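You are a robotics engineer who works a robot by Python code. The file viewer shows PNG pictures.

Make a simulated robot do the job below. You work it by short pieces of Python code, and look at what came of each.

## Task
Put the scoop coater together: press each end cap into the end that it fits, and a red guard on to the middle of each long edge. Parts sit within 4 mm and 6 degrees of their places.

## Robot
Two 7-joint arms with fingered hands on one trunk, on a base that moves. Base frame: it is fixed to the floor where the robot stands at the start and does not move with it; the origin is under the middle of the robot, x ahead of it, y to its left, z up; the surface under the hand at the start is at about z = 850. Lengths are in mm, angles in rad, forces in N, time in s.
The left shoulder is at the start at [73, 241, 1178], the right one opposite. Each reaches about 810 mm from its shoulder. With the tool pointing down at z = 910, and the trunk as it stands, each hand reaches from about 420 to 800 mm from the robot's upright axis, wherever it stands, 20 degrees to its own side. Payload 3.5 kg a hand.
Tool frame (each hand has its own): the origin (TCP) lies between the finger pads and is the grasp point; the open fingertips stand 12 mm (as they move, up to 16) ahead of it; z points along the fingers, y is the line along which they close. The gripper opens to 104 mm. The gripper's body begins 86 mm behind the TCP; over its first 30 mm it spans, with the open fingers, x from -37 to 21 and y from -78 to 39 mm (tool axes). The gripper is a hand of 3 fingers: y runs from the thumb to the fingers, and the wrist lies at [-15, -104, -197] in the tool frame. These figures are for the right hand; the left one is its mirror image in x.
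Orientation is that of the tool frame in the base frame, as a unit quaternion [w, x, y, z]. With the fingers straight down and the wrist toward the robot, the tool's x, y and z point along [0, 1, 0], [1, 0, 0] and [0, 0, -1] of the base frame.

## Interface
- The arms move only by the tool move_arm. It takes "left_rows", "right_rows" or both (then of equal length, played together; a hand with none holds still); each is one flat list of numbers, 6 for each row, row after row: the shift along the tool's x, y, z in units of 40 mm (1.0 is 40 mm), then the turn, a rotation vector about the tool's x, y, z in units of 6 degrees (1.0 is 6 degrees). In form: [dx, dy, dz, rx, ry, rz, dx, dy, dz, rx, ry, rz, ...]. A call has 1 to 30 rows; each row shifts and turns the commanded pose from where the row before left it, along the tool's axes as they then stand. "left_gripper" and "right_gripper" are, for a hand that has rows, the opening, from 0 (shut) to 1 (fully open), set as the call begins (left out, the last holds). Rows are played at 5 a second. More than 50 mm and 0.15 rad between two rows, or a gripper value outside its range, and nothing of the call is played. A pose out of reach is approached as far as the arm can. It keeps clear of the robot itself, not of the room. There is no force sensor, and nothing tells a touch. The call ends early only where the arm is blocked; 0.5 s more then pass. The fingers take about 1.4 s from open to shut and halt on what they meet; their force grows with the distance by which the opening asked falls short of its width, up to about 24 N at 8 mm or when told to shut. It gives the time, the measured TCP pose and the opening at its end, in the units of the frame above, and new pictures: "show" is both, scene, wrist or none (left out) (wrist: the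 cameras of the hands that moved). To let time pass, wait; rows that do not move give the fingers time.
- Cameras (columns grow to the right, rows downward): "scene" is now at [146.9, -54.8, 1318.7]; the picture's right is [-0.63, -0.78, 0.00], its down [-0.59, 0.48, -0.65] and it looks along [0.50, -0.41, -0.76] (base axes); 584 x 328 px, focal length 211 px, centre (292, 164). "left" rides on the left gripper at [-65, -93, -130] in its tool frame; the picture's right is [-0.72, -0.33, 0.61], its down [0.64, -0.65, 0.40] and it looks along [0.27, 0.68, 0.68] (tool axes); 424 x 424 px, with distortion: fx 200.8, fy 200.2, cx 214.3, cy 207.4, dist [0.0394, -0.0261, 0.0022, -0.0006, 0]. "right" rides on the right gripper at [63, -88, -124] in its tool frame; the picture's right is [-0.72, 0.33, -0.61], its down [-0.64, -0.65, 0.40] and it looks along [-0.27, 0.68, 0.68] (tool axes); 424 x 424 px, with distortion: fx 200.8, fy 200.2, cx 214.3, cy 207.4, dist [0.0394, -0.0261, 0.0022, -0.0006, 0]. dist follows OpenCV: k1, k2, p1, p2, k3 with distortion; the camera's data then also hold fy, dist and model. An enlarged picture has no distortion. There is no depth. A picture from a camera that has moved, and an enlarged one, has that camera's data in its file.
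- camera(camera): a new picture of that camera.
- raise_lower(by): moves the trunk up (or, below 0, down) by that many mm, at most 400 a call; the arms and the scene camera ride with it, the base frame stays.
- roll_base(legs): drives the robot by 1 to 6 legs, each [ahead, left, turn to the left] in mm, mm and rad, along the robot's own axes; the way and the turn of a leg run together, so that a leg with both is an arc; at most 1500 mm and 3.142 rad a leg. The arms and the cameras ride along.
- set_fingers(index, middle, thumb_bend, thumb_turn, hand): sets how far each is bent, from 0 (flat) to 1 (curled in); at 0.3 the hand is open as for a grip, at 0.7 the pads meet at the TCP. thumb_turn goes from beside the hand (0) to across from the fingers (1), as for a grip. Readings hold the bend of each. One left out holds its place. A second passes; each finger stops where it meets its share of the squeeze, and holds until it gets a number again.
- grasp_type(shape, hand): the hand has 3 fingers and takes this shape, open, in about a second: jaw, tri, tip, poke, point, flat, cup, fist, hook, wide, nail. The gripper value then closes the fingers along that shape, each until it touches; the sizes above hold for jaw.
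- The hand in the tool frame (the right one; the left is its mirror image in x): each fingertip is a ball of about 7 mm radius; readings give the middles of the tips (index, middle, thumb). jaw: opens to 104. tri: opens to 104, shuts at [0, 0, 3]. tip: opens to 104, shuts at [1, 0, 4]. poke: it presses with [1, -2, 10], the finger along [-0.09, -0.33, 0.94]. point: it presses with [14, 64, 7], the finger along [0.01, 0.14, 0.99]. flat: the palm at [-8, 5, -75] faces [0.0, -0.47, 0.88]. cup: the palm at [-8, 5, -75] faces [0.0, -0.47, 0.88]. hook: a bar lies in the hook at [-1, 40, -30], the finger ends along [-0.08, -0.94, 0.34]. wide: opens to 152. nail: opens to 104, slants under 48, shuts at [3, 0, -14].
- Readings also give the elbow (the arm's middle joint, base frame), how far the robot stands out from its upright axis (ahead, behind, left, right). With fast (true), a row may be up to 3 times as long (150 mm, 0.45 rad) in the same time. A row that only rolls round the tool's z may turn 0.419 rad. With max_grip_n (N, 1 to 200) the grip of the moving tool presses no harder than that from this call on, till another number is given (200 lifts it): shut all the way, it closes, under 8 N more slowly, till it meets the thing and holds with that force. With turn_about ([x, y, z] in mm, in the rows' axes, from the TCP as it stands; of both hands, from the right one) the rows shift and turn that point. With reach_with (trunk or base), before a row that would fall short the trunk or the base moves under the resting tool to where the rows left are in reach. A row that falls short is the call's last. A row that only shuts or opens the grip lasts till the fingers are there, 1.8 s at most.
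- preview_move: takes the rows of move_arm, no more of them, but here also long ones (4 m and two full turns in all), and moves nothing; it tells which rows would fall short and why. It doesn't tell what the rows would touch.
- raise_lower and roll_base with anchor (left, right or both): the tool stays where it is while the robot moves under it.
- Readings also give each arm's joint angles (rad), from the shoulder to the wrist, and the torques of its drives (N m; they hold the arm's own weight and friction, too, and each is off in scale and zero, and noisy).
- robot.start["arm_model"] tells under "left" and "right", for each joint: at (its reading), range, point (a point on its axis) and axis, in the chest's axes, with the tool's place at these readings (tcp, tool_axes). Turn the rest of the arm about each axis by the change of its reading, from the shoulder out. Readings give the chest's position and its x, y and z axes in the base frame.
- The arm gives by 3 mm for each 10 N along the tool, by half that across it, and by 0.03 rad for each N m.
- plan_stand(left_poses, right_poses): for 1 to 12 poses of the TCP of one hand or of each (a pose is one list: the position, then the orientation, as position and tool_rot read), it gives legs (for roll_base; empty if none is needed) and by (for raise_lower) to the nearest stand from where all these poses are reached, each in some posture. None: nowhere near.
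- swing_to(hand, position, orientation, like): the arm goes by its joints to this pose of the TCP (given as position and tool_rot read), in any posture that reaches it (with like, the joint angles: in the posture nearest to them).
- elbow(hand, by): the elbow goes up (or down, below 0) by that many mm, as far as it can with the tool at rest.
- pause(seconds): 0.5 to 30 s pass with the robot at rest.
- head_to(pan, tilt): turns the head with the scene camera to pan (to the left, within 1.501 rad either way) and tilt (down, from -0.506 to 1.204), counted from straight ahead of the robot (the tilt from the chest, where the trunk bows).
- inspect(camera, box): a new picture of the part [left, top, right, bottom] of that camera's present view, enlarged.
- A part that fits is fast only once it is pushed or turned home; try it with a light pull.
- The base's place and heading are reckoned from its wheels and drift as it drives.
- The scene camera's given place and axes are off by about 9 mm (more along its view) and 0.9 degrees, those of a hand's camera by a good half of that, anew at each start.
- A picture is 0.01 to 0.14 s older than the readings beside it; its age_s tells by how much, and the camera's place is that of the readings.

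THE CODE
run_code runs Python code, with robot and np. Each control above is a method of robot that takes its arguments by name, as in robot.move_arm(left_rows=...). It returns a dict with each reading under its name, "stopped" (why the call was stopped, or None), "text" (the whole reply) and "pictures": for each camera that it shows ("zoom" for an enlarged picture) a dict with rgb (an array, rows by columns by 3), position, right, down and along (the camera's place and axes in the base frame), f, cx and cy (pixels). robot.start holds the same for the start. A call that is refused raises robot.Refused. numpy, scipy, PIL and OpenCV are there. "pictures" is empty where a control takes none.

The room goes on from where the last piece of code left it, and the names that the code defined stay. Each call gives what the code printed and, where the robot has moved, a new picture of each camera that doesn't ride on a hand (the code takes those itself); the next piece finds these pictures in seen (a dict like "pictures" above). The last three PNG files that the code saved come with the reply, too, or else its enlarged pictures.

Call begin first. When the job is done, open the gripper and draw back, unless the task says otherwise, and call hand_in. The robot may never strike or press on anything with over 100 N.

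Request:
begin()

```text
The code runs in /workdir/runs/start0.
t: 0.0
left_position: [462.4, -40.7, 1269.1]
left_tool_rot: [0.0, 0.707, 0.708, 0.0]
left_grip_width: 103.3
left_shape: jaw
left_bend: [0.3, 0.3, 0.3, 0.97]
left_fingertips: [[-5.6, 58.0, 3.6], [11.3, 59.0, 3.6], [0.3, -59.1, 2.1]]
left_joint angles: [2.15, -0.017, -1.066, 1.374, 1.23, -2.011, 1.26]
left_joint torques: [11.88, 2.2, 5.9, -1.86, -0.49, 0.14, 0.11]
left_elbow: [342.5, 210.2, 1319.0]
right_position: [344.8, -446.6, 1081.6]
right_tool_rot: [0.001, 0.706, 0.708, -0.001]
right_grip_width: 103.5
right_shape: jaw
right_bend: [0.3, 0.3, 0.3, 0.97]
right_fingertips: [[6.1, 58.1, 2.7], [-11.5, 59.4, 3.9], [-0.9, -59.6, 2.3]]
right_joint angles: [-0.178, 1.154, 1.066, 2.281, 1.428, -1.759, 0.339]
right_joint torques: [3.13, 10.15, 3.65, -0.36, -0.17, 0.53, 0.1]
right_elbow: [53.9, -527.0, 1081.7]
trunk travel left (down, up): [-275.0, 479.0]
robot x, y, heading: [-1.9, 1.3, 0.0]
stands out: [539.0, 240.0, 303.0, 593.0]
chest position: [54.1, -0.1, 1181.1]
chest axes: [[0.989, 0.0, -0.1482], [0.0, 1.0, 0.0], [0.1482, 0.0, 0.989]]
head pan, tilt: [-0.679, 0.869]
at 0 s; pictures: scene
```

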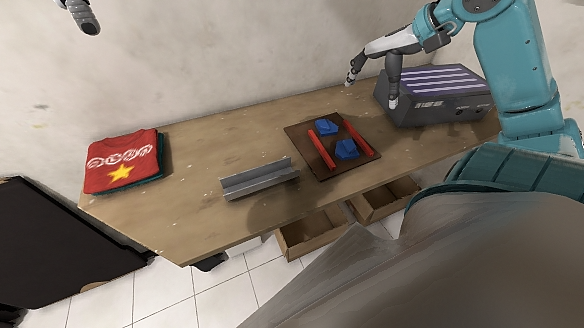

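```python
print(robot.start.keys())
print(robot.start['text'] if 'text' in robot.start else '')
for k,v in robot.start['pictures']['scene'].items():
    if k!='rgb': print(k,v)
r=robot.inspect(camera='scene',box=[205,140,315,215])
r2=robot.inspect(camera='scene',box=[275,100,395,190])
print(r2['text'])
print(robot.start['arm_model'])
```

```text
dict_keys(['stopped', 'text', 't', 'left_position', 'left_tool_rot', 'left_grip_width', 'left_shape', 'left_bend', 'left_fingertips', 'left_joint angles', 'left_joint torques', 'left_elbow', 'right_position', 'right_tool_rot', 'right_grip_width', 'right_shape', 'right_bend', 'right_fingertips', 'right_joint angles', 'right_joint torques', 'right_elbow', 'trunk travel left (down, up)', 'robot x, y, heading', 'stands out', 'chest position', 'chest axes', 'head pan, tilt', 'pictures', 'arm_model'])
t: 0.0
left_position: [462.4, -40.7, 1269.1]
left_tool_rot: [0.0, 0.707, 0.708, 0.0]
left_grip_width: 103.3
left_shape: jaw
left_bend: [0.3, 0.3, 0.3, 0.97]
left_fingertips: [[-5.6, 58.0, 3.6], [11.3, 59.0, 3.6], [0.3, -59.1, 2.1]]
left_joint angles: [2.15, -0.017, -1.066, 1.374, 1.23, -2.011, 1.26]
left_joint torques: [11.88, 2.2, 5.9, -1.86, -0.49, 0.14, 0.11]
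left_elbow: [342.5, 210.2, 1319.0]
right_position: [344.8, -446.6, 1081.6]
right_tool_rot: [0.001, 0.706, 0.708, -0.001]
right_grip_width: 103.5
right_shape: jaw
right_bend: [0.3, 0.3, 0.3, 0.97]
right_fingertips: [[6.1, 58.1, 2.7], [-11.5, 59.4, 3.9], [-0.9, -59.6, 2.3]]
right_joint angles: [-0.178, 1.154, 1.066, 2.281, 1.428, -1.759, 0.339]
right_joint torques: [3.13, 10.15, 3.65, -0.36, -0.17, 0.53, 0.1]
right_elbow: [53.9, -527.0, 1081.7]
trunk travel left (down, up): [-275.0, 479.0]
robot x, y, heading: [-1.9, 1.3, 0.0]
stands out: [539.0, 240.0, 303.0, 593.0]
chest position: [54.1, -0.1, 1181.1]
chest axes: [[0.989, 0.0, -0.1482], [0.0, 1.0, 0.0], [0.1482, 0.0, 0.989]]
head pan, tilt: [-0.679, 0.869]
position [ 146.9  -54.8 1318.7]
right [-0.6278 -0.7784  0.    ]
down [-0.5947  0.4796 -0.6452]
along [ 0.5022 -0.405  -0.764 ]
f 210.7
cx 292.0
cy 164.0
age_s 0.034
3.64 times; it has an f, cx and cy of its own
{'left': {'at': [2.15077, -0.01798, -1.06605, 1.37288, 1.23011, -2.0101, 1.25926], 'range': [[-1.15192, 2.96706], [-0.40143, 2.56563], [-2.56563, 2.56563], [0.03491, 2.51327], [-2.86234, 2.86234], [-2.00713, 2.00713], [-3.00197, 3.00197]], 'point': [[20.0, 173.5, 0.0], [20.0, 240.5, 0.0], [95.7, 238.9, 49.6], [264.3, 209.9, 176.6], [279.7, 137.6, 234.0], [259.3, -25.5, 327.9], [298.5, -25.5, 289.3]], 'axis': [[0.0, -1.0, 0.0], [-0.548, 0.0, 0.8365], [-0.8364, 0.018, -0.5479], [0.4724, -0.4835, -0.737], [0.1082, 0.8616, -0.4959], [-0.6666, -0.3071, -0.6792], [-0.7135, -0.0007, 0.7006]], 'slides': [False, False, False, False, False, False, False], 'tcp': [391.8, -40.5, 148.3], 'tool_axes': [[-0.001, 1.0, 0.0001], [0.989, 0.001, 0.1482], [0.1482, 0.0002, -0.989]]}, 'right': {'at': [-0.17872, 1.15419, 1.0657, 2.28097, 1.42785, -1.75877, 0.33824], 'range': [[-1.15192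, 2.96706], [-0.40143, 2.56563], [-2.56563, 2.56563], [0.03491, 2.51327], [-2.86234, 2.86234], [-2.00713, 2.00713], [-3.00197, 3.00197]], 'point': [[20.0, -173.5, 0.0], [20.0, -240.5, 0.0], [13.5, -323.3, -36.0], [16.1, -526.5, -99.9], [72.0, -523.9, -25.0], [169.7, -461.8, 124.9], [208.9, -461.8, 86.4]], 'axis': [[0.0, -1.0, 0.0], [-0.9841, 0.0, 0.1777], [-0.0719, -0.9145, -0.3982], [-0.7826, -0.1958, 0.591], [0.5158, 0.3277, 0.7916], [0.2336, -0.9427, 0.238], [0.7133, -0.0002, -0.7008]], 'slides': [False, False, False, False, False, False, False], 'tcp': [302.1, -446.8, -54.7], 'tool_axes': [[-0.001, 1.0, -0.0014], [0.989, 0.0012, 0.1479], [0.1479, -0.0012, -0.989]]}}
at 0 s; pictures: 002_zoom.png, 003_zoom.png
```

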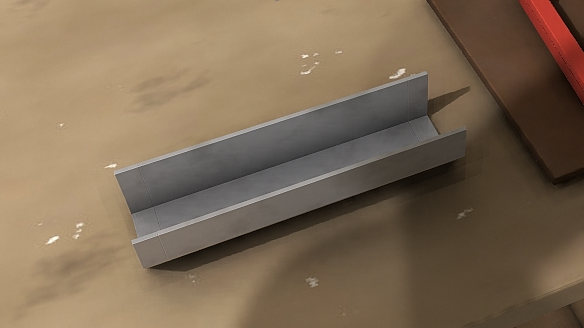

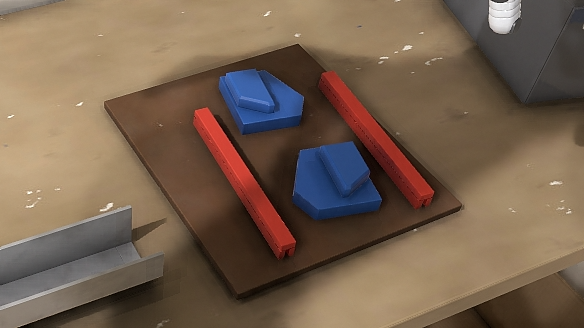

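```python
import numpy as np, cv2
from PIL import Image
from scipy.spatial.transform import Rotation as R
np.set_printoptions(precision=2,suppress=True,linewidth=160)
def ray(p,u,v):
    if 'dist' in p and p['dist'] is not None:
        K=np.array([[p['f'],0,p['cx']],[0,p.get('fy',p['f']),p['cy']],[0,0,1]],float)
        xy=cv2.undistortPoints(np.array([[[u,v]]],float),K,np.array(p['dist'],float)).ravel()
    else:
        xy=((u-p['cx'])/p['f'],(v-p['cy'])/p.get('fy',p['f']))
    d=np.array(p['right'])*xy[0]+np.array(p['down'])*xy[1]+np.array(p['along'])
    return np.array(p['position'],float),d/np.linalg.norm(d)
def onz(p,u,v,z):
    o,d=ray(p,u,v); return o+d*(z-o[2])/d[2]
def proj(p,X):
    X=np.atleast_2d(np.array(X,float))-np.array(p['position'])
    c=np.stack([X@np.array(p['right']),X@np.array(p['down']),X@np.array(p['along'])],1)
    if 'dist' in p and p['dist'] is not None:
        K=np.array([[p['f'],0,p['cx']],[0,p.get('fy',p['f']),p['cy']],[0,0,1]],float)
        return cv2.projectPoints(c,np.zeros(3),np.zeros(3),K,np.array(p['dist'],float))[0].reshape(-1,2)
    return np.stack([p['f']*c[:,0]/c[:,2]+p['cx'],p.get('fy',p['f'])*c[:,1]/c[:,2]+p['cy']],1)
def tri(obs):
    A=np.zeros((3,3));b=np.zeros(3)
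    for p,u,v in obs:
        o,d=ray(p,u,v);M=np.eye(3)-np.outer(d,d);A+=M;b+=M@o
    X=np.linalg.solve(A,b)
    return X,[float(np.linalg.norm(np.cross(X-ray(p,u,v)[0],ray(p,u,v)[1]))) for p,u,v in obs]
def save(p,name,s=1):
    im=Image.fromarray(p['rgb'] if isinstance(p,dict) else p)
    if s!=1: im=im.resize((int(im.width*s),int(im.height*s)),Image.LANCZOS)
    im.save(name)
zt=r['pictures']['zoom']; zc=r2['pictures']['zoom']
for n,(u,v) in dict(a=(144,268),b=(465,157),c=(132,214),d=(428,114)).items(): print(n,onz(zt,u,v,850))
for n,(u,v) in dict(t1=(104,102),t2=(298,44),t3=(463,205),t4=(237,293),g1a=(200,120),g1b=(287,255),g2a=(328,82),g2b=(423,205),c1=(262,103),c2=(338,190)).items(): print(n,onz(zc,u,v,858))
a=robot.inspect(camera='scene',box=[300,110,397,165])['pictures']['zoom']; save(a,'a.png',2)
b=robot.inspect(camera='scene',box=[295,125,392,180])['pictures']['zoom']; save(b,'b.png',2)
c=robot.inspect(camera='scene',box=[212,150,309,205])['pictures']['zoom']; save(c,'c.png',2)
```

```text
a [463.49 -95.85 850.  ]
b [ 408.11 -292.48  850.  ]
c [ 501.74 -107.72  850.  ]
d [ 450.55 -296.37  850.  ]
t1 [ 590.47 -375.61  858.  ]
t2 [ 539.62 -578.84  858.  ]
t3 [ 306.25 -524.58  858.  ]
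t4 [ 357.78 -321.15  858.  ]
g1a [ 516.76 -427.65  858.  ]
g1b [ 359.64 -375.86  858.  ]
g2a [ 480.89 -557.39  858.  ]
g2b [ 326.61 -499.34  858.  ]
c1 [ 498.42 -487.51  858.  ]
c2 [ 381.08 -458.41  858.  ]
at 0 s; pictures: a.png, b.png, c.png
```

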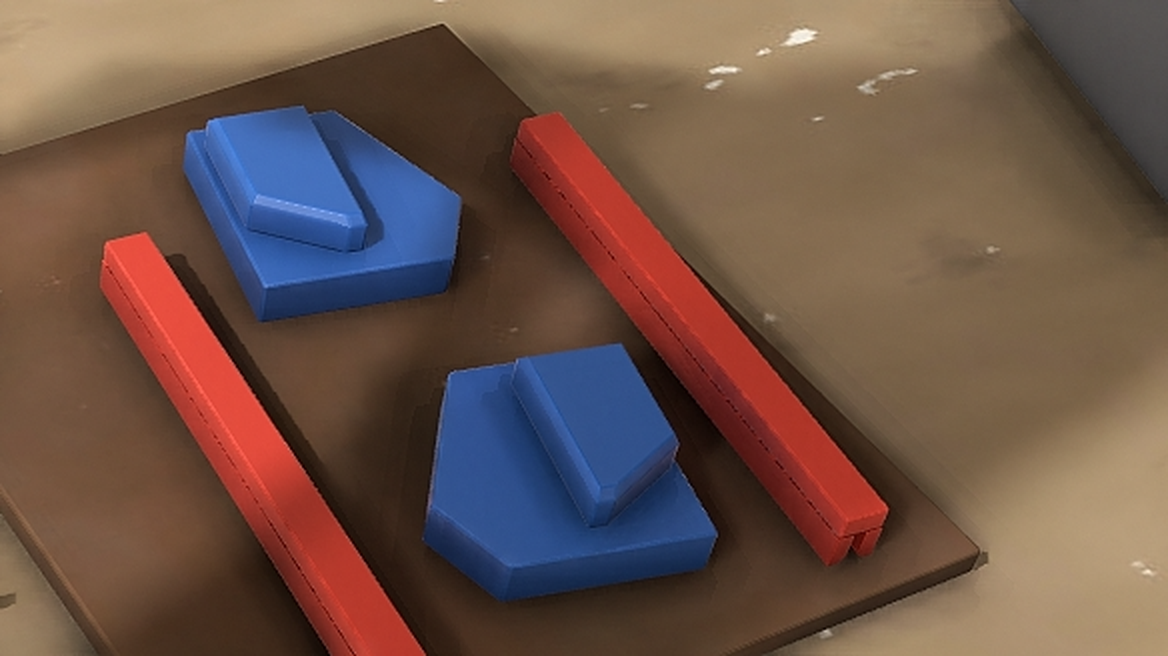

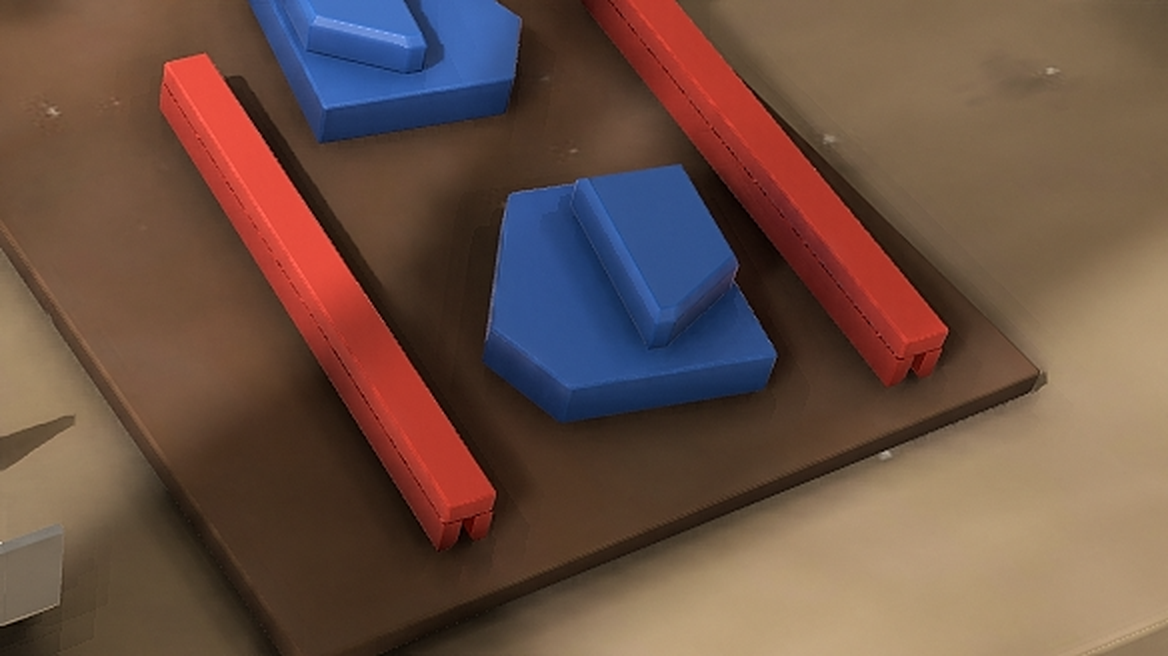

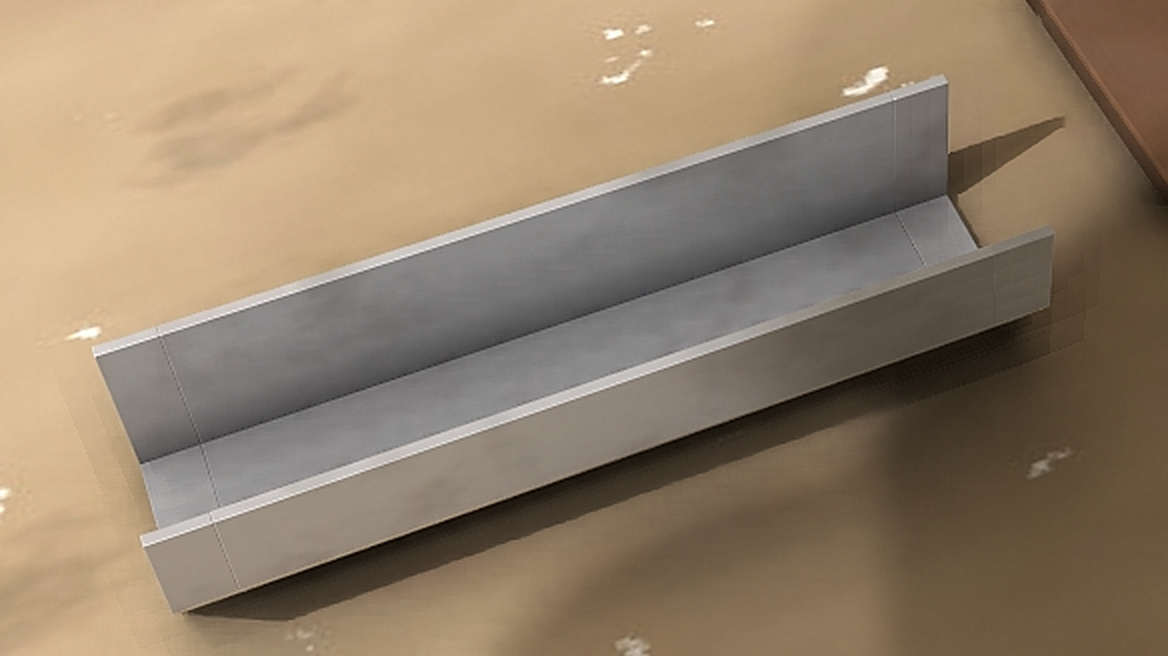

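```python
s=robot.start['pictures']['scene']
for n,(u,v) in dict(fl=(180,267),f2=(290,222),f3=(410,171),bl=(78,204),b2=(170,124),b3=(370,78),box1=(397,127),box2=(490,120),box3=(373,96),sh=(165,178)).items(): print(n,onz(s,u,v,850))
L=robot.camera(camera='left'); Rr=robot.camera(camera='right')
print(L['text'])
for k,v in L['pictures']['left'].items():
    if k!='rgb': print(k,v)
save(L['pictures']['left'],'a.png',2); save(Rr['pictures']['right'],'b.png',2)
```

```text
fl [383.64  50.81 850.  ]
f2 [ 318.36 -187.    850.  ]
f3 [ 224.98 -547.11  850.  ]
bl [689.86 197.21 850.  ]
b2 [861.89 -87.92 850.  ]
b3 [ 626.72 -886.98  850.  ]
box1 [ 358.51 -686.6   850.  ]
box2 [ 174.03 -975.89  850.  ]
box3 [ 528.75 -779.24  850.  ]
sh [635.48   0.99 850.  ]
taken
position [ 368.6 -107.7 1399.3]
right [-0.33 -0.72 -0.61]
down [-0.65  0.64 -0.4 ]
along [ 0.68  0.27 -0.68]
f 200.8
cx 214.3
cy 207.4
fy 200.2
dist [ 0.04 -0.03  0.   -0.    0.  ]
model radial
age_s 0.021
at 0 s; pictures: a.png, b.png
```

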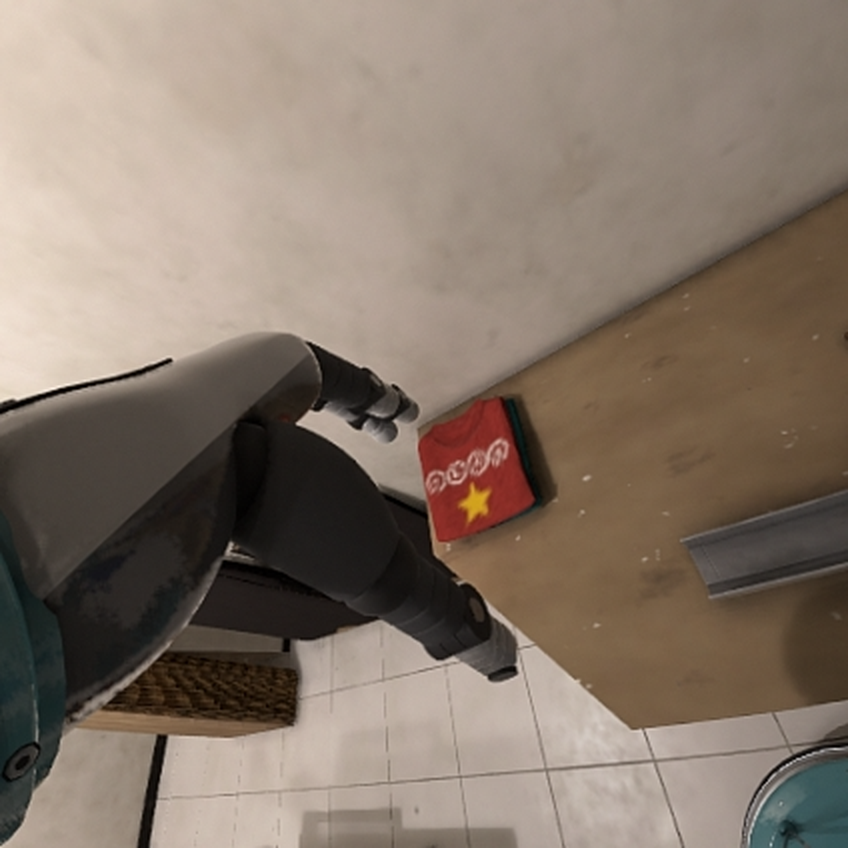

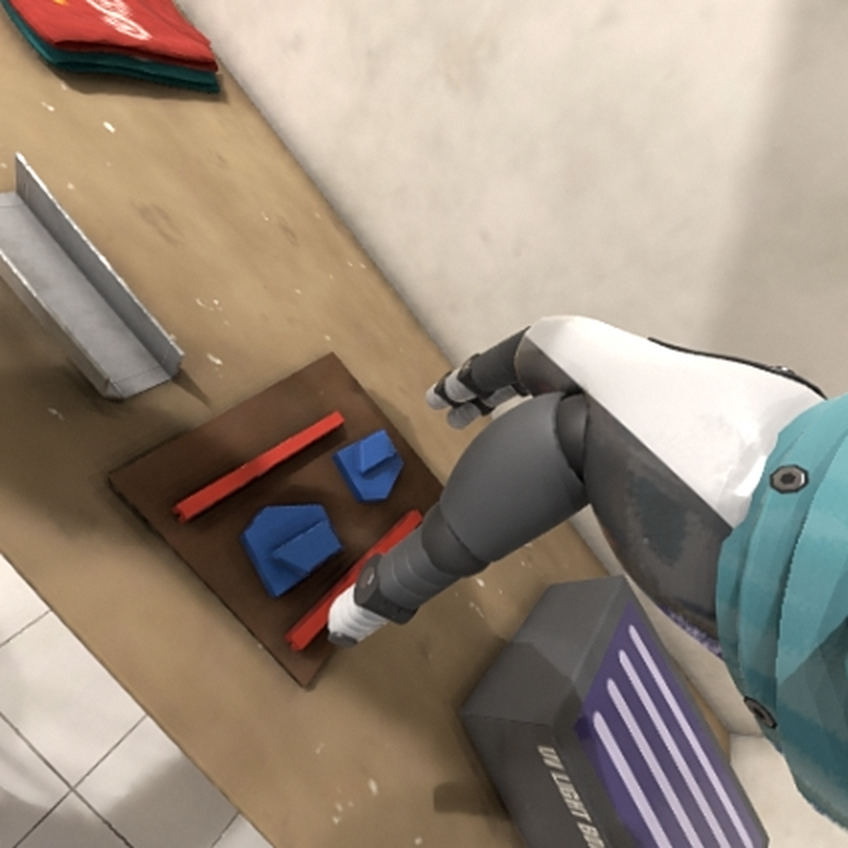

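```python
st=robot.roll_base(legs=[[0,0,-0.262],[-30,-100,0]])
print(st['text'])
st=robot.head_to(pan=-0.2,tilt=0.8)
print(st['text'])
```

```text
t: 2.6
left_position: [383.4, -246.6, 1269.2]
left_tool_rot: [0.0, 0.793, 0.609, 0.0]
left_grip_width: 103.3
left_shape: jaw
left_bend: [0.3, 0.3, 0.3, 0.97]
left_fingertips: [[-5.6, 58.0, 3.6], [11.3, 59.0, 3.6], [0.3, -59.1, 2.1]]
left_joint angles: [2.15, -0.017, -1.066, 1.374, 1.23, -2.011, 1.26]
left_joint torques: [11.65, 2.29, 6.11, -1.68, -0.46, 0.15, 0.1]
left_elbow: [329.3, 26.3, 1314.1]
right_position: [162.8, -609.2, 1082.2]
right_tool_rot: [0.001, 0.793, 0.609, 0.0]
right_grip_width: 103.5
right_shape: jaw
right_bend: [0.3, 0.3, 0.3, 0.97]
right_fingertips: [[6.1, 58.1, 2.7], [-11.5, 59.4, 3.9], [-0.9, -59.6, 2.3]]
right_joint angles: [-0.178, 1.154, 1.066, 2.281, 1.428, -1.759, 0.339]
right_joint torques: [3.16, 9.99, 3.71, -0.32, -0.19, 0.53, 0.15]
right_elbow: [-137.0, -611.9, 1081.8]
trunk travel left (down, up): [-275.0, 479.0]
robot x, y, heading: [-53.0, -89.1, -0.263]
stands out: [539.0, 240.0, 303.0, 592.0]
chest position: [-0.4, -101.8, 1181.2]
chest axes: [[0.9548, -0.2575, -0.1484], [0.2603, 0.9655, -0.0005], [0.1434, -0.0381, 0.9889]]
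head pan, tilt: [-0.679, 0.869]
t: 3.9
left_position: [383.7, -247.0, 1270.3]
left_tool_rot: [0.0, 0.793, 0.609, 0.0]
left_grip_width: 103.3
left_shape: jaw
left_bend: [0.3, 0.3, 0.3, 0.97]
left_fingertips: [[-5.6, 58.0, 3.6], [11.3, 59.0, 3.6], [0.3, -59.1, 2.1]]
left_joint angles: [2.15, -0.017, -1.066, 1.374, 1.23, -2.011, 1.258]
left_joint torques: [11.82, 2.12, 6.07, -1.99, -0.49, 0.15, 0.08]
left_elbow: [329.9, 26.0, 1317.5]
right_position: [161.0, -608.7, 1081.5]
right_tool_rot: [0.001, 0.793, 0.609, 0.0]
right_grip_width: 103.5
right_shape: jaw
right_bend: [0.3, 0.3, 0.3, 0.97]
right_fingertips: [[6.1, 58.1, 2.7], [-11.5, 59.4, 3.9], [-0.9, -59.6, 2.3]]
right_joint angles: [-0.178, 1.154, 1.066, 2.281, 1.428, -1.759, 0.339]
right_joint torques: [3.12, 10.02, 3.64, -0.45, -0.17, 0.52, 0.12]
right_elbow: [-137.0, -611.9, 1081.8]
trunk travel left (down, up): [-275.0, 479.0]
robot x, y, heading: [-53.2, -89.4, -0.263]
stands out: [539.0, 240.0, 303.0, 592.0]
chest position: [-1.9, -102.3, 1181.2]
chest axes: [[0.9548, -0.2575, -0.1482], [0.2604, 0.9655, 0.0], [0.1431, -0.0386, 0.989]]
head pan, tilt: [-0.199, 0.799]
at 4 s; pictures: scene
```

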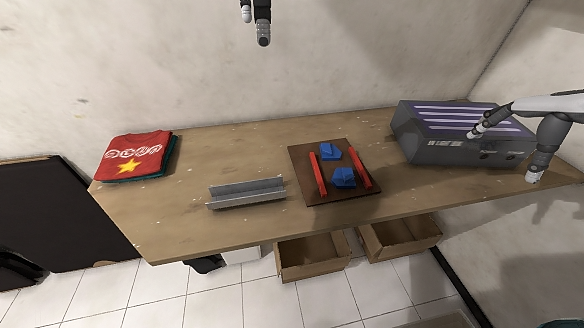

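```python
W0=np.array([-53.2,-89.4,0.]); WR=R.from_euler('z',-0.263).as_matrix()
def toW(p): return WR.T@(np.array(p,float)-W0)
def toB(p): return WR@np.array(p,float)+W0
def picW(p):
    q=dict(p); q['position']=toW(p['position'])
    for k in('right','down','along'): q[k]=WR.T@np.array(p[k],float)
    return q
S={'st':st}
def pose(h,s=None):
    s=s or S['st']; q=s[h+'_tool_rot']
    return toW(s[h+'_position']), WR.T@R.from_quat([q[1],q[2],q[3],q[0]]).as_matrix()
def quatB(Rm):
    q=R.from_matrix(WR@Rm).as_quat(); return [float(q[3]),float(q[0]),float(q[1]),float(q[2])]
DOWN=np.array([[0,1,0],[1,0,0],[0,0,-1]],float).T
def Rz(d): return R.from_euler('z',d,degrees=True).as_matrix()
def Rx(d): return R.from_euler('x',d,degrees=True).as_matrix()
def Ry(d): return R.from_euler('y',d,degrees=True).as_matrix()
def nsteps(p0,R0,p1,R1,step,ang):
    return max(1,int(np.ceil(np.linalg.norm(p1-p0)/step-1e-6)),int(np.ceil(np.linalg.norm(R.from_matrix(R0.T@R1).as_rotvec())/np.radians(ang)-1e-6)))
def mkrows(p0,R0,p1,R1,n):
    rv=R.from_matrix(R0.T@R1).as_rotvec(); rows=[]
    for i in range(n):
        Ri=R0@R.from_rotvec(rv*i/n).as_matrix()
        rows.append(list(Ri.T@(p1-p0)/n/40)+list(np.degrees(rv/n)/6))
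    return rows
def flat(rows): return [float(x) for r_ in rows for x in r_]
def rep(h):
    p,Rm=pose(h); s=S['st']
    print(h,'p',p,'x',Rm[:,0],'y',Rm[:,1],'z',Rm[:,2],'grip',s[h+'_grip_width'],'j',s[h+'_joint angles'],'el',toW(s[h+'_elbow']).round(),'stopped',s['stopped'])
def prev(h,p1,R1,frm=None):
    p0,R0=frm or pose(h); p1=np.array(p1,float); n=min(30,nsteps(p0,R0,p1,R1,45,8))
    return robot.preview_move(**{h+'_rows':flat(mkrows(p0,R0,p1,R1,n))})['text']
def cam(c):
    return picW(robot.camera(camera=c)['pictures'][c])
def zoom(c,box):
    return picW(robot.inspect(camera=c,box=[int(round(x)) for x in box])['pictures']['zoom'])
rep('left');rep('right')
s=picW(seen['scene'])
for n,(u,v) in dict(fl=(150,264),fr=(440,210),tl=(211,209),tr=(286,197),t1=(287,147),t2=(346,138),t3=(381,192),t4=(306,207),c1=(331,156),c2=(344,184),bx=(412,164),bx2=(392,131),w1=(180,129),w2=(380,108)).items(): print(n,onz(s,u,v,850))
print(prev('left',[480,230,1080],DOWN))
print(prev('right',[480,-260,1020],DOWN))
```

```text
left p [ 462.85  -38.6  1270.3 ] x [-0.  1.  0.] y [1. 0. 0.] z [ 0.  0. -1.] grip 103.3 j [2.15, -0.017, -1.066, 1.374, 1.23, -2.011, 1.258] el [ 340.  211. 1318.] stopped None
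right p [ 341.84 -445.76 1081.5 ] x [-0.  1. -0.] y [1. 0. 0.] z [ 0. -0. -1.] grip 103.5 j [-0.178, 1.154, 1.066, 2.281, 1.428, -1.759, 0.339] el [  55. -526. 1082.] stopped None
fl [387.49 250.15 850.  ]
fr [ 381.72 -452.07  850.  ]
tl [502.68 130.3  850.  ]
tr [501.15 -67.87 850.  ]
t1 [ 703.73 -108.18  850.  ]
t2 [ 709.77 -323.69  850.  ]
t3 [ 465.25 -330.17  850.  ]
t4 [ 459.48 -113.62  850.  ]
c1 [ 631.48 -240.89  850.  ]
c2 [ 512.61 -239.63  850.  ]
bx [ 546.16 -478.69  850.  ]
bx2 [ 714.8  -506.32  850.  ]
w1 [883.86 266.51 850.  ]
w2 [ 871.68 -540.34  850.  ]
every row is in reach
left fingertips at the last pose, as now bent (base frame): [[524.0, -13.0, 1076.0], [530.0, 3.0, 1075.0], [413.0, 23.0, 1077.0]]
every row is in reach
right fingertips at the last pose, as now bent (base frame): [[402.0, -475.0, 1017.0], [398.0, -492.0, 1016.0], [287.0, -450.0, 1019.0]]
at 4 s; pictures: scene
```

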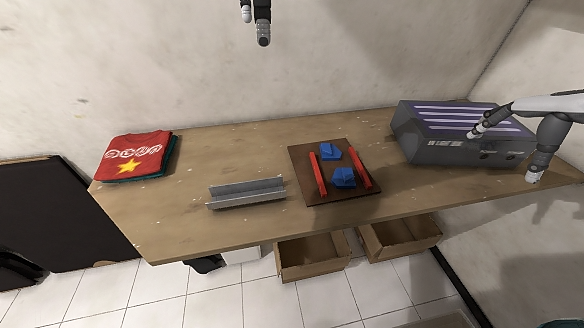

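```python
def go(h,p1,R1=None,step=30,ang=6,grip=None,frm=None,quiet=False,**kw):
    p0,R0=frm or pose(h); p1=np.array(p1,float); R1=R0 if R1 is None else R1
    rows=mkrows(p0,R0,p1,R1,nsteps(p0,R0,p1,R1,step,ang))
    for i in range(0,len(rows),30):
        a={h+'_rows':flat(rows[i:i+30])}
        if grip is not None: a[h+'_gripper']=grip
        S['st']=robot.move_arm(**a,**kw)
        if S['st']['stopped']: print('STOP',S['st']['stopped']); break
    p,Rm=pose(h)
    if not quiet:
        print(h,'at',p,'err',p-p1,'rot err deg',np.degrees(R.from_matrix(Rm@R1.T).as_rotvec()),'grip',S['st'][h+'_grip_width'],'t',S['st']['t'])
    return S['st']
go('left',[480,230,1080],DOWN); rep('left')
go('right',[480,-260,1020],DOWN); rep('right')
print(S['st']['text'])
pl=cam('left'); pr=cam('right'); save(pl,'a.png',2); save(pr,'b.png',2)
```

```text
left at [ 477.76  228.36 1079.5 ] err [-2.24 -1.64 -0.5 ] rot err deg [ 0.    0.   -0.05] grip 103.3 t 6.5
left p [ 477.76  228.36 1079.5 ] x [0. 1. 0.] y [ 1. -0.  0.] z [ 0.  0. -1.] grip 103.3 j [1.892, 1.035, -1.424, 2.194, 1.227, -1.499, 1.154] el [ 246.  487. 1218.] stopped None
right at [ 482.45 -260.64 1019.1 ] err [ 2.45 -0.64 -0.9 ] rot err deg [-0.16 -0.02  0.12] grip 103.7 t 8.6
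right p [ 482.45 -260.64 1019.1 ] x [-0.  1. -0.] y [1. 0. 0.] z [ 0. -0. -1.] grip 103.7 j [-0.602, 2.164, 0.702, 2.211, 1.18, -0.948, 1.314] el [ 214. -479. 1310.] stopped None
t: 8.6
left_position: [467.3, 6.5, 1080.0]
left_tool_rot: [0.0, 0.794, 0.608, 0.0]
left_grip_width: 103.3
left_shape: jaw
left_bend: [0.3, 0.3, 0.3, 0.97]
left_fingertips: [[-5.6, 58.0, 3.6], [11.3, 59.0, 3.6], [0.3, -59.1, 2.1]]
left_joint angles: [1.885, 1.031, -1.429, 2.192, 1.22, -1.494, 1.157]
left_joint torques: [10.02, -0.12, 7.54, -1.83, -0.5, 0.25, 0.09]
left_elbow: [309.8, 315.2, 1222.6]
right_position: [344.9, -466.5, 1019.1]
right_tool_rot: [0.001, 0.793, 0.609, -0.001]
right_grip_width: 103.7
right_shape: jaw
right_bend: [0.3, 0.3, 0.3, 0.97]
right_fingertips: [[6.1, 58.1, 2.7], [-11.5, 59.4, 3.9], [-0.9, -59.6, 2.3]]
right_joint angles: [-0.602, 2.164, 0.702, 2.211, 1.18, -0.948, 1.314]
right_joint torques: [10.05, 4.72, 4.75, -1.81, -0.54, 0.28, 0.15]
right_elbow: [28.4, -607.9, 1310.1]
right joints allow a turn about the tool's z of: [1.745, -2.793]
trunk travel left (down, up): [-279.0, 475.0]
robot x, y, heading: [-53.2, -89.4, -0.263]
stands out: [560.0, 240.0, 548.0, 555.0]
chest position: [-5.0, -102.5, 1187.6]
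chest axes: [[0.9558, -0.2578, -0.1416], [0.2604, 0.9655, 0.0002], [0.1367, -0.0371, 0.9899]]
head pan, tilt: [-0.199, 0.799]
at 9 s; pictures: scene, a.png, b.png
```

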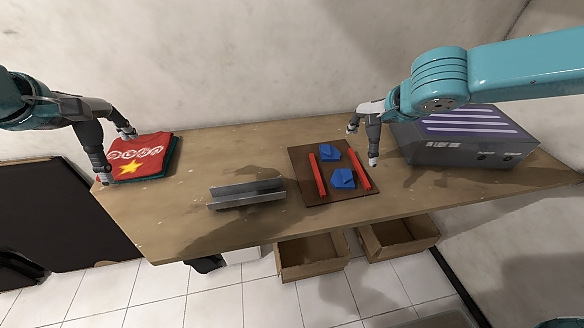

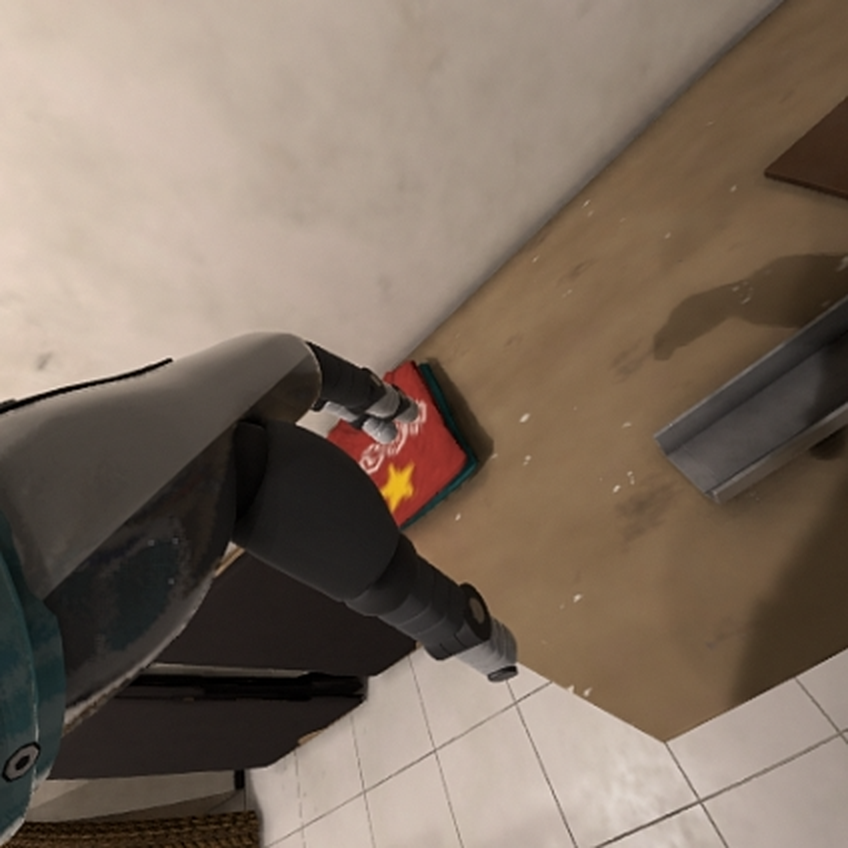

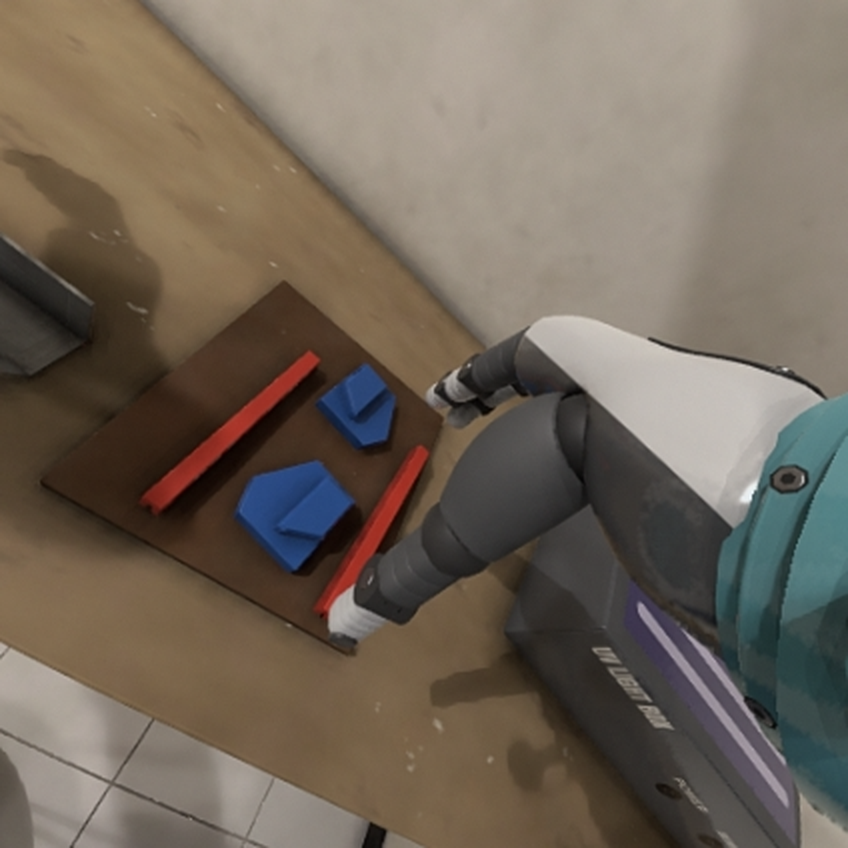

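```python
V={}
def look(c,X,half=45,name=None,s=2,base=None):
    p=base or cam(c); u,v=proj(p,X)[0]
    H,Wd=p['rgb'].shape[:2]; hx=half*Wd/H
    u=min(max(u,hx),Wd-hx); v=min(max(v,half),H-half)
    z=zoom(c,[u-hx,v-half,u+hx,v+half])
    if name: save(z,name,s)
    return z
def snap(h,key):
    p=cam(h); p['tcp'],p['R']=pose(h); p['hand']=h; V[key]=p; return p
def lookk(h,key,X,half,name=None,s=2):
    z=look(h,X,half,name,s)
    if h!='scene': z['tcp'],z['R']=pose(h)
    z['hand']=h; V[key]=z; return z
snap('right','r0')
go('right',[520,-290,950],DOWN); rep('right')
p=snap('right','r1'); save(p,'a.png',2)
z=lookk('right','r1c2',[513,-238,872],55,'b.png')
print({k:v for k,v in z.items() if k!='rgb'},z['rgb'].shape)
z=lookk('right','r1c1',[625,-236,872],40,'c.png')
```

```text
right at [ 518.5 -290.7  951.8] err [-1.5 -0.7  1.8] rot err deg [-0.09  0.07  0.12] grip 103.7 t 9.8
right p [ 518.5 -290.7  951.8] x [-0.  1. -0.] y [ 1.  0. -0.] z [-0. -0. -1.] grip 103.7 j [-0.773, 2.168, 0.644, 2.054, 1.025, -0.787, 1.309] el [ 236. -478. 1271.] stopped None
{'position': array([ 430.71, -226.93, 1076.2 ]), 'right': array([ 0.33, -0.72,  0.61]), 'down': array([-0.65, -0.64, -0.4 ]), 'along': array([ 0.68, -0.27, -0.68]), 'f': 778.3, 'cx': 564.8, 'cy': 71.5, 'age_s': 0.045, 'tcp': array([ 518.5, -290.7,  951.8]), 'R': array([[-0.,  1., -0.],
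       [ 1.,  0., -0.],
       [-0., -0., -1.]]), 'hand': 'right'} (424, 424, 3)
at 10 s; pictures: scene, a.png, b.png, c.png
```

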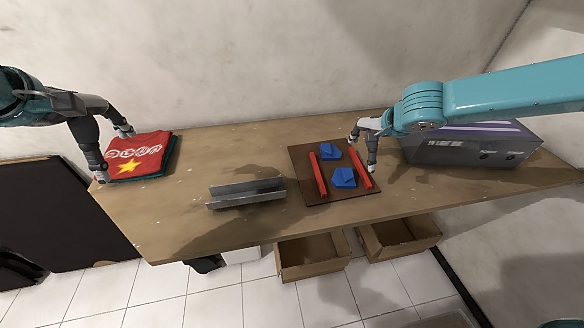

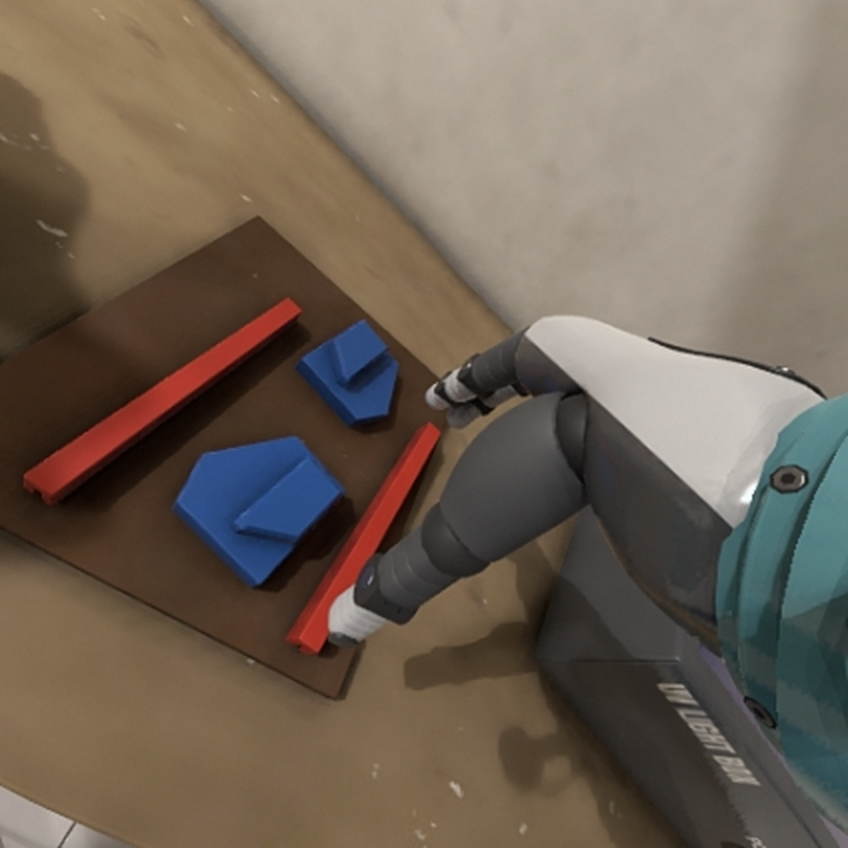

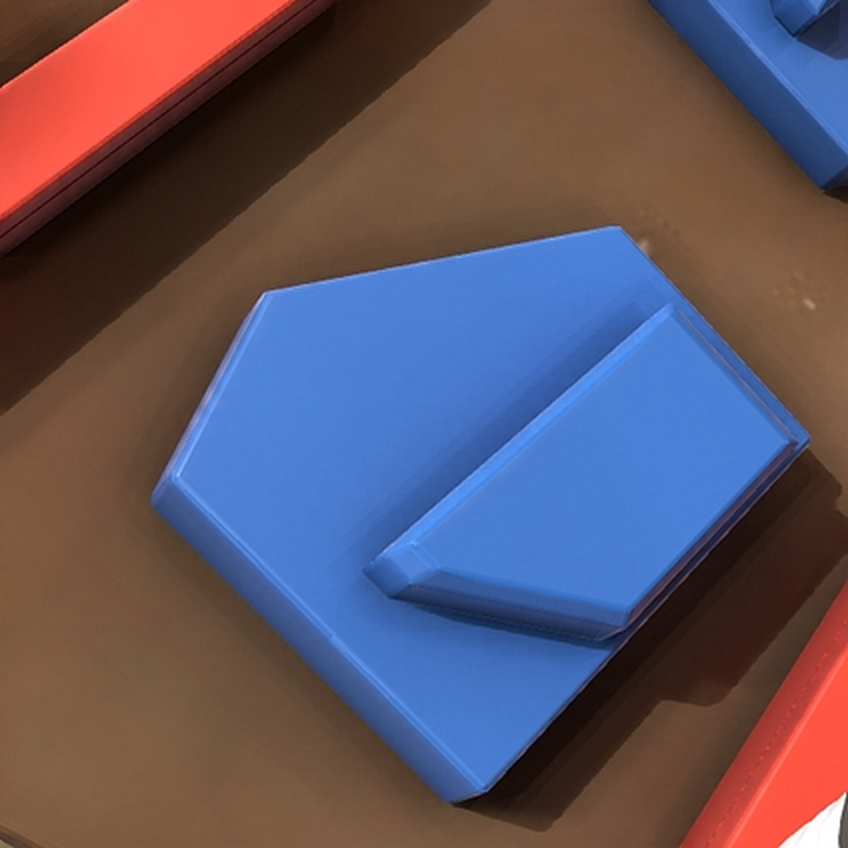

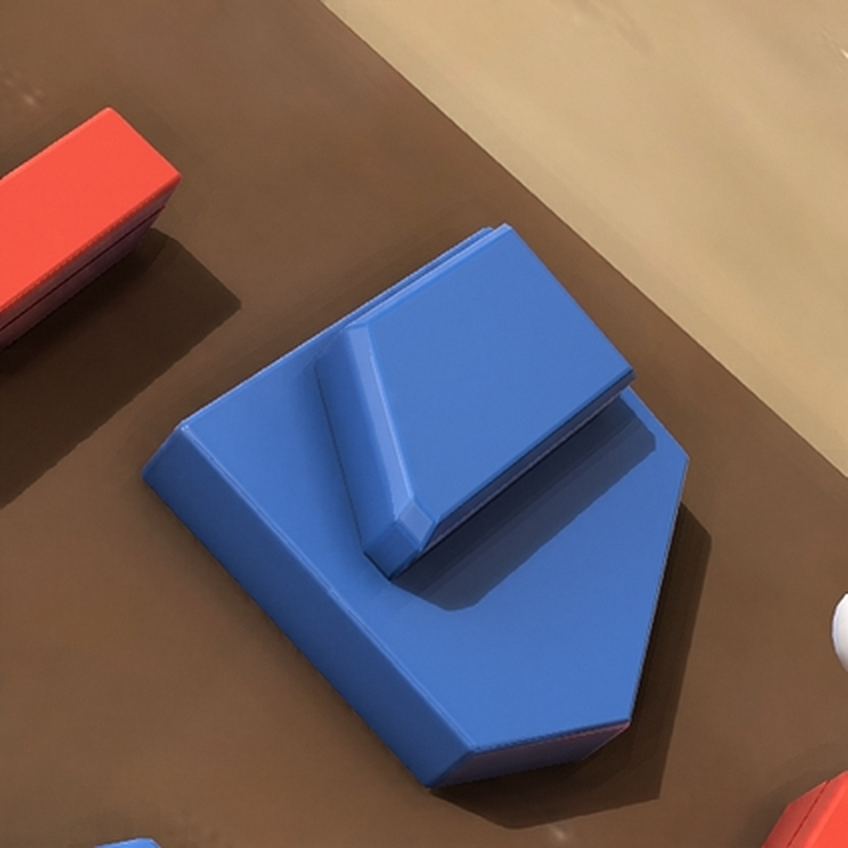

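```python
go('right',[500,-170,960],DOWN); rep('right')
p=snap('right','r2'); save(p,'a.png',2)
z=lookk('right','r2c2',[513,-238,872],45,'b.png')
z=lookk('right','r2c1',[625,-236,872],36,'c.png')
```

```text
right at [ 499.22 -169.44  960.1 ] err [-0.78  0.56  0.1 ] rot err deg [-0.07 -0.09  0.12] grip 103.7 t 11.2
right p [ 499.22 -169.44  960.1 ] x [-0.  1. -0.] y [1. 0. 0.] z [ 0. -0. -1.] grip 103.7 j [-0.859, 2.487, 0.82, 2.147, 1.002, -0.97, 1.696] el [ 297. -404. 1296.] stopped None
at 11 s; pictures: scene, a.png, b.png, c.png
```

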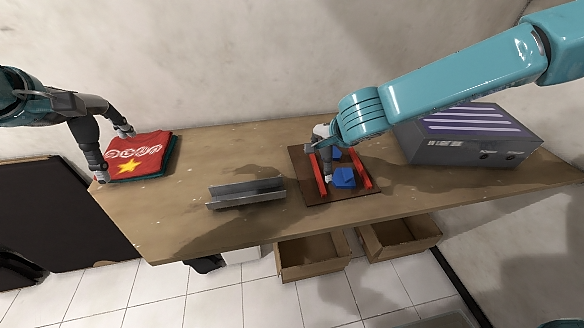

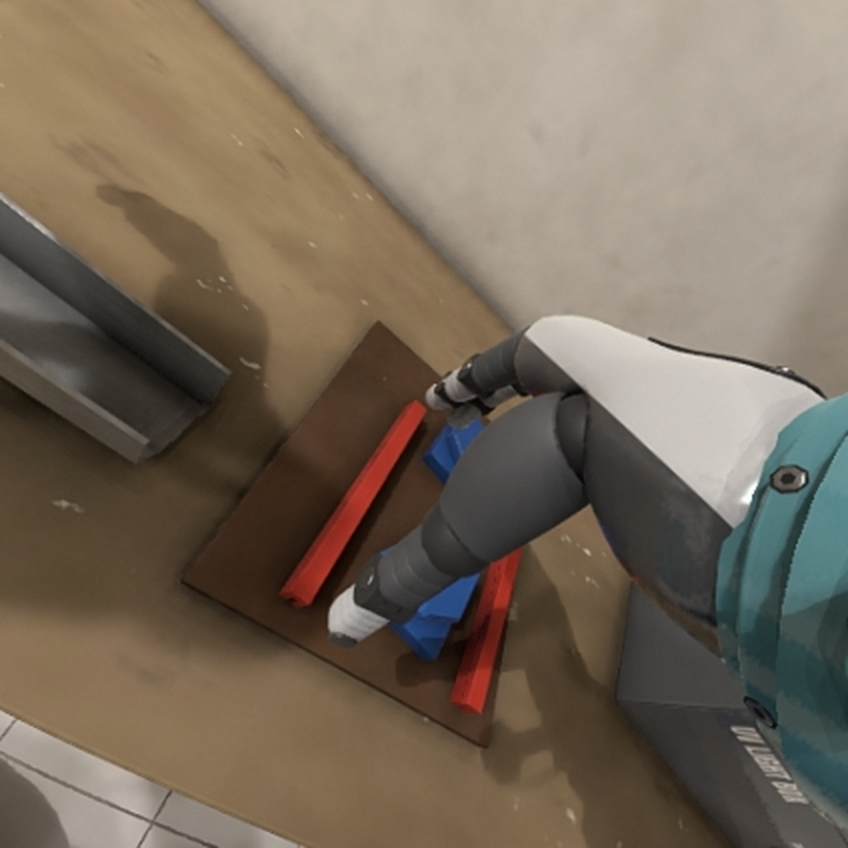

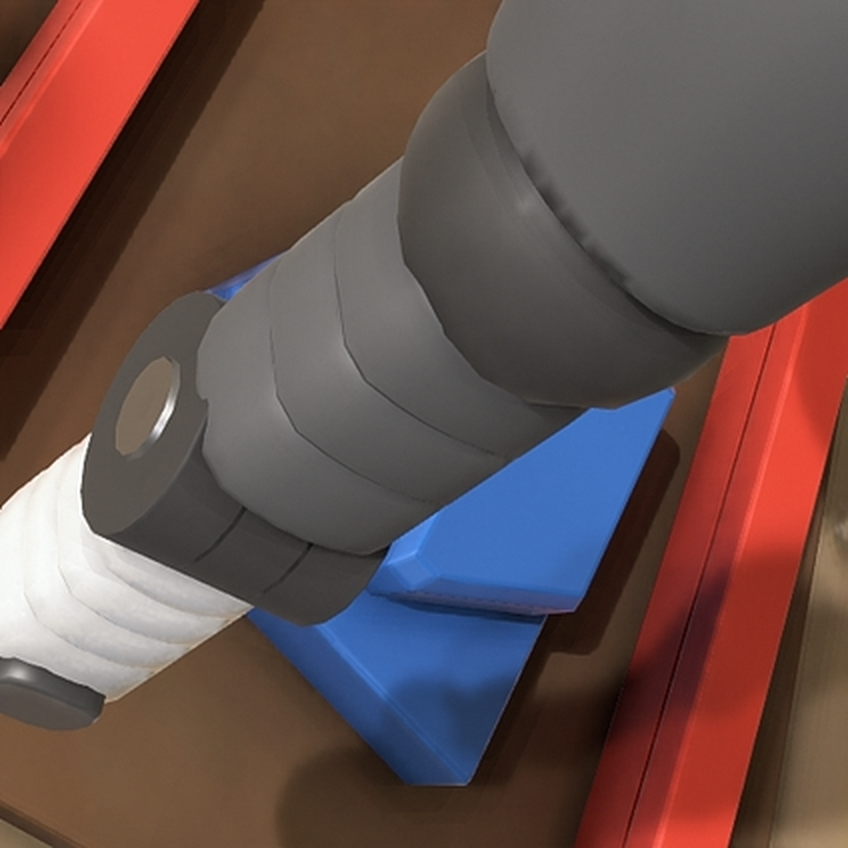

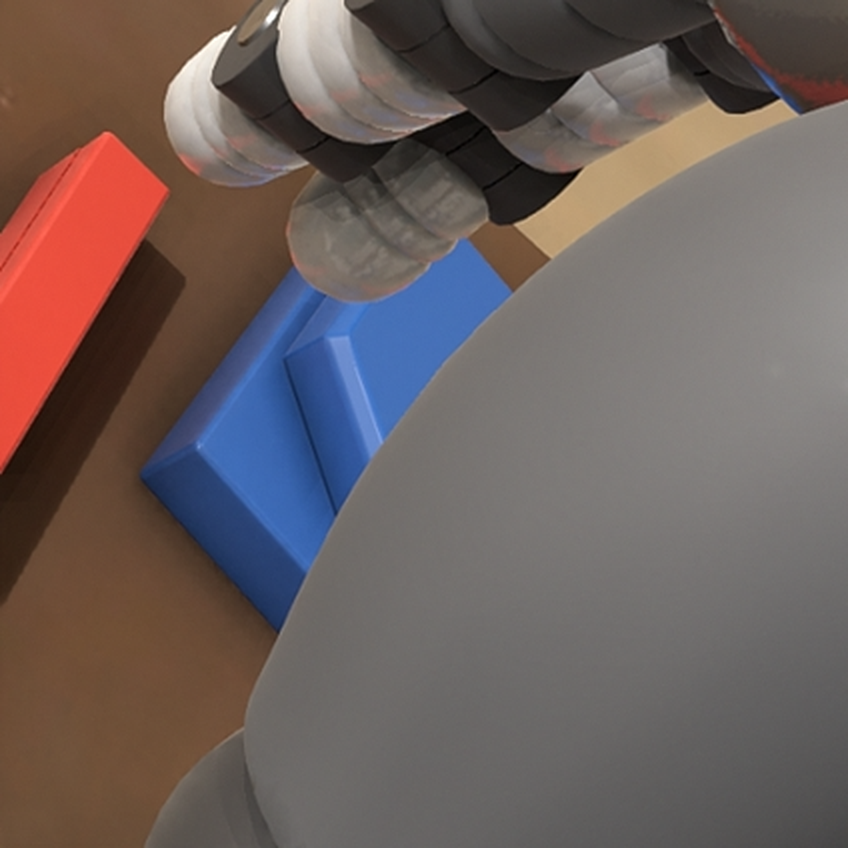

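```python
z=zoom('right',[45,160,135,250]); z['tcp'],z['R']=pose('right'); z['hand']='right'; V['r2t']=z; save(z,'a.png',2)
z=zoom('right',[115,260,186,331]); z['tcp'],z['R']=pose('right'); z['hand']='right'; V['r2g']=z; save(z,'b.png',2)
z=look('scene',[525,30,870],30,'c.png'); V['s1t']=z
```

```text
at 11 s; pictures: a.png, b.png, c.png
```

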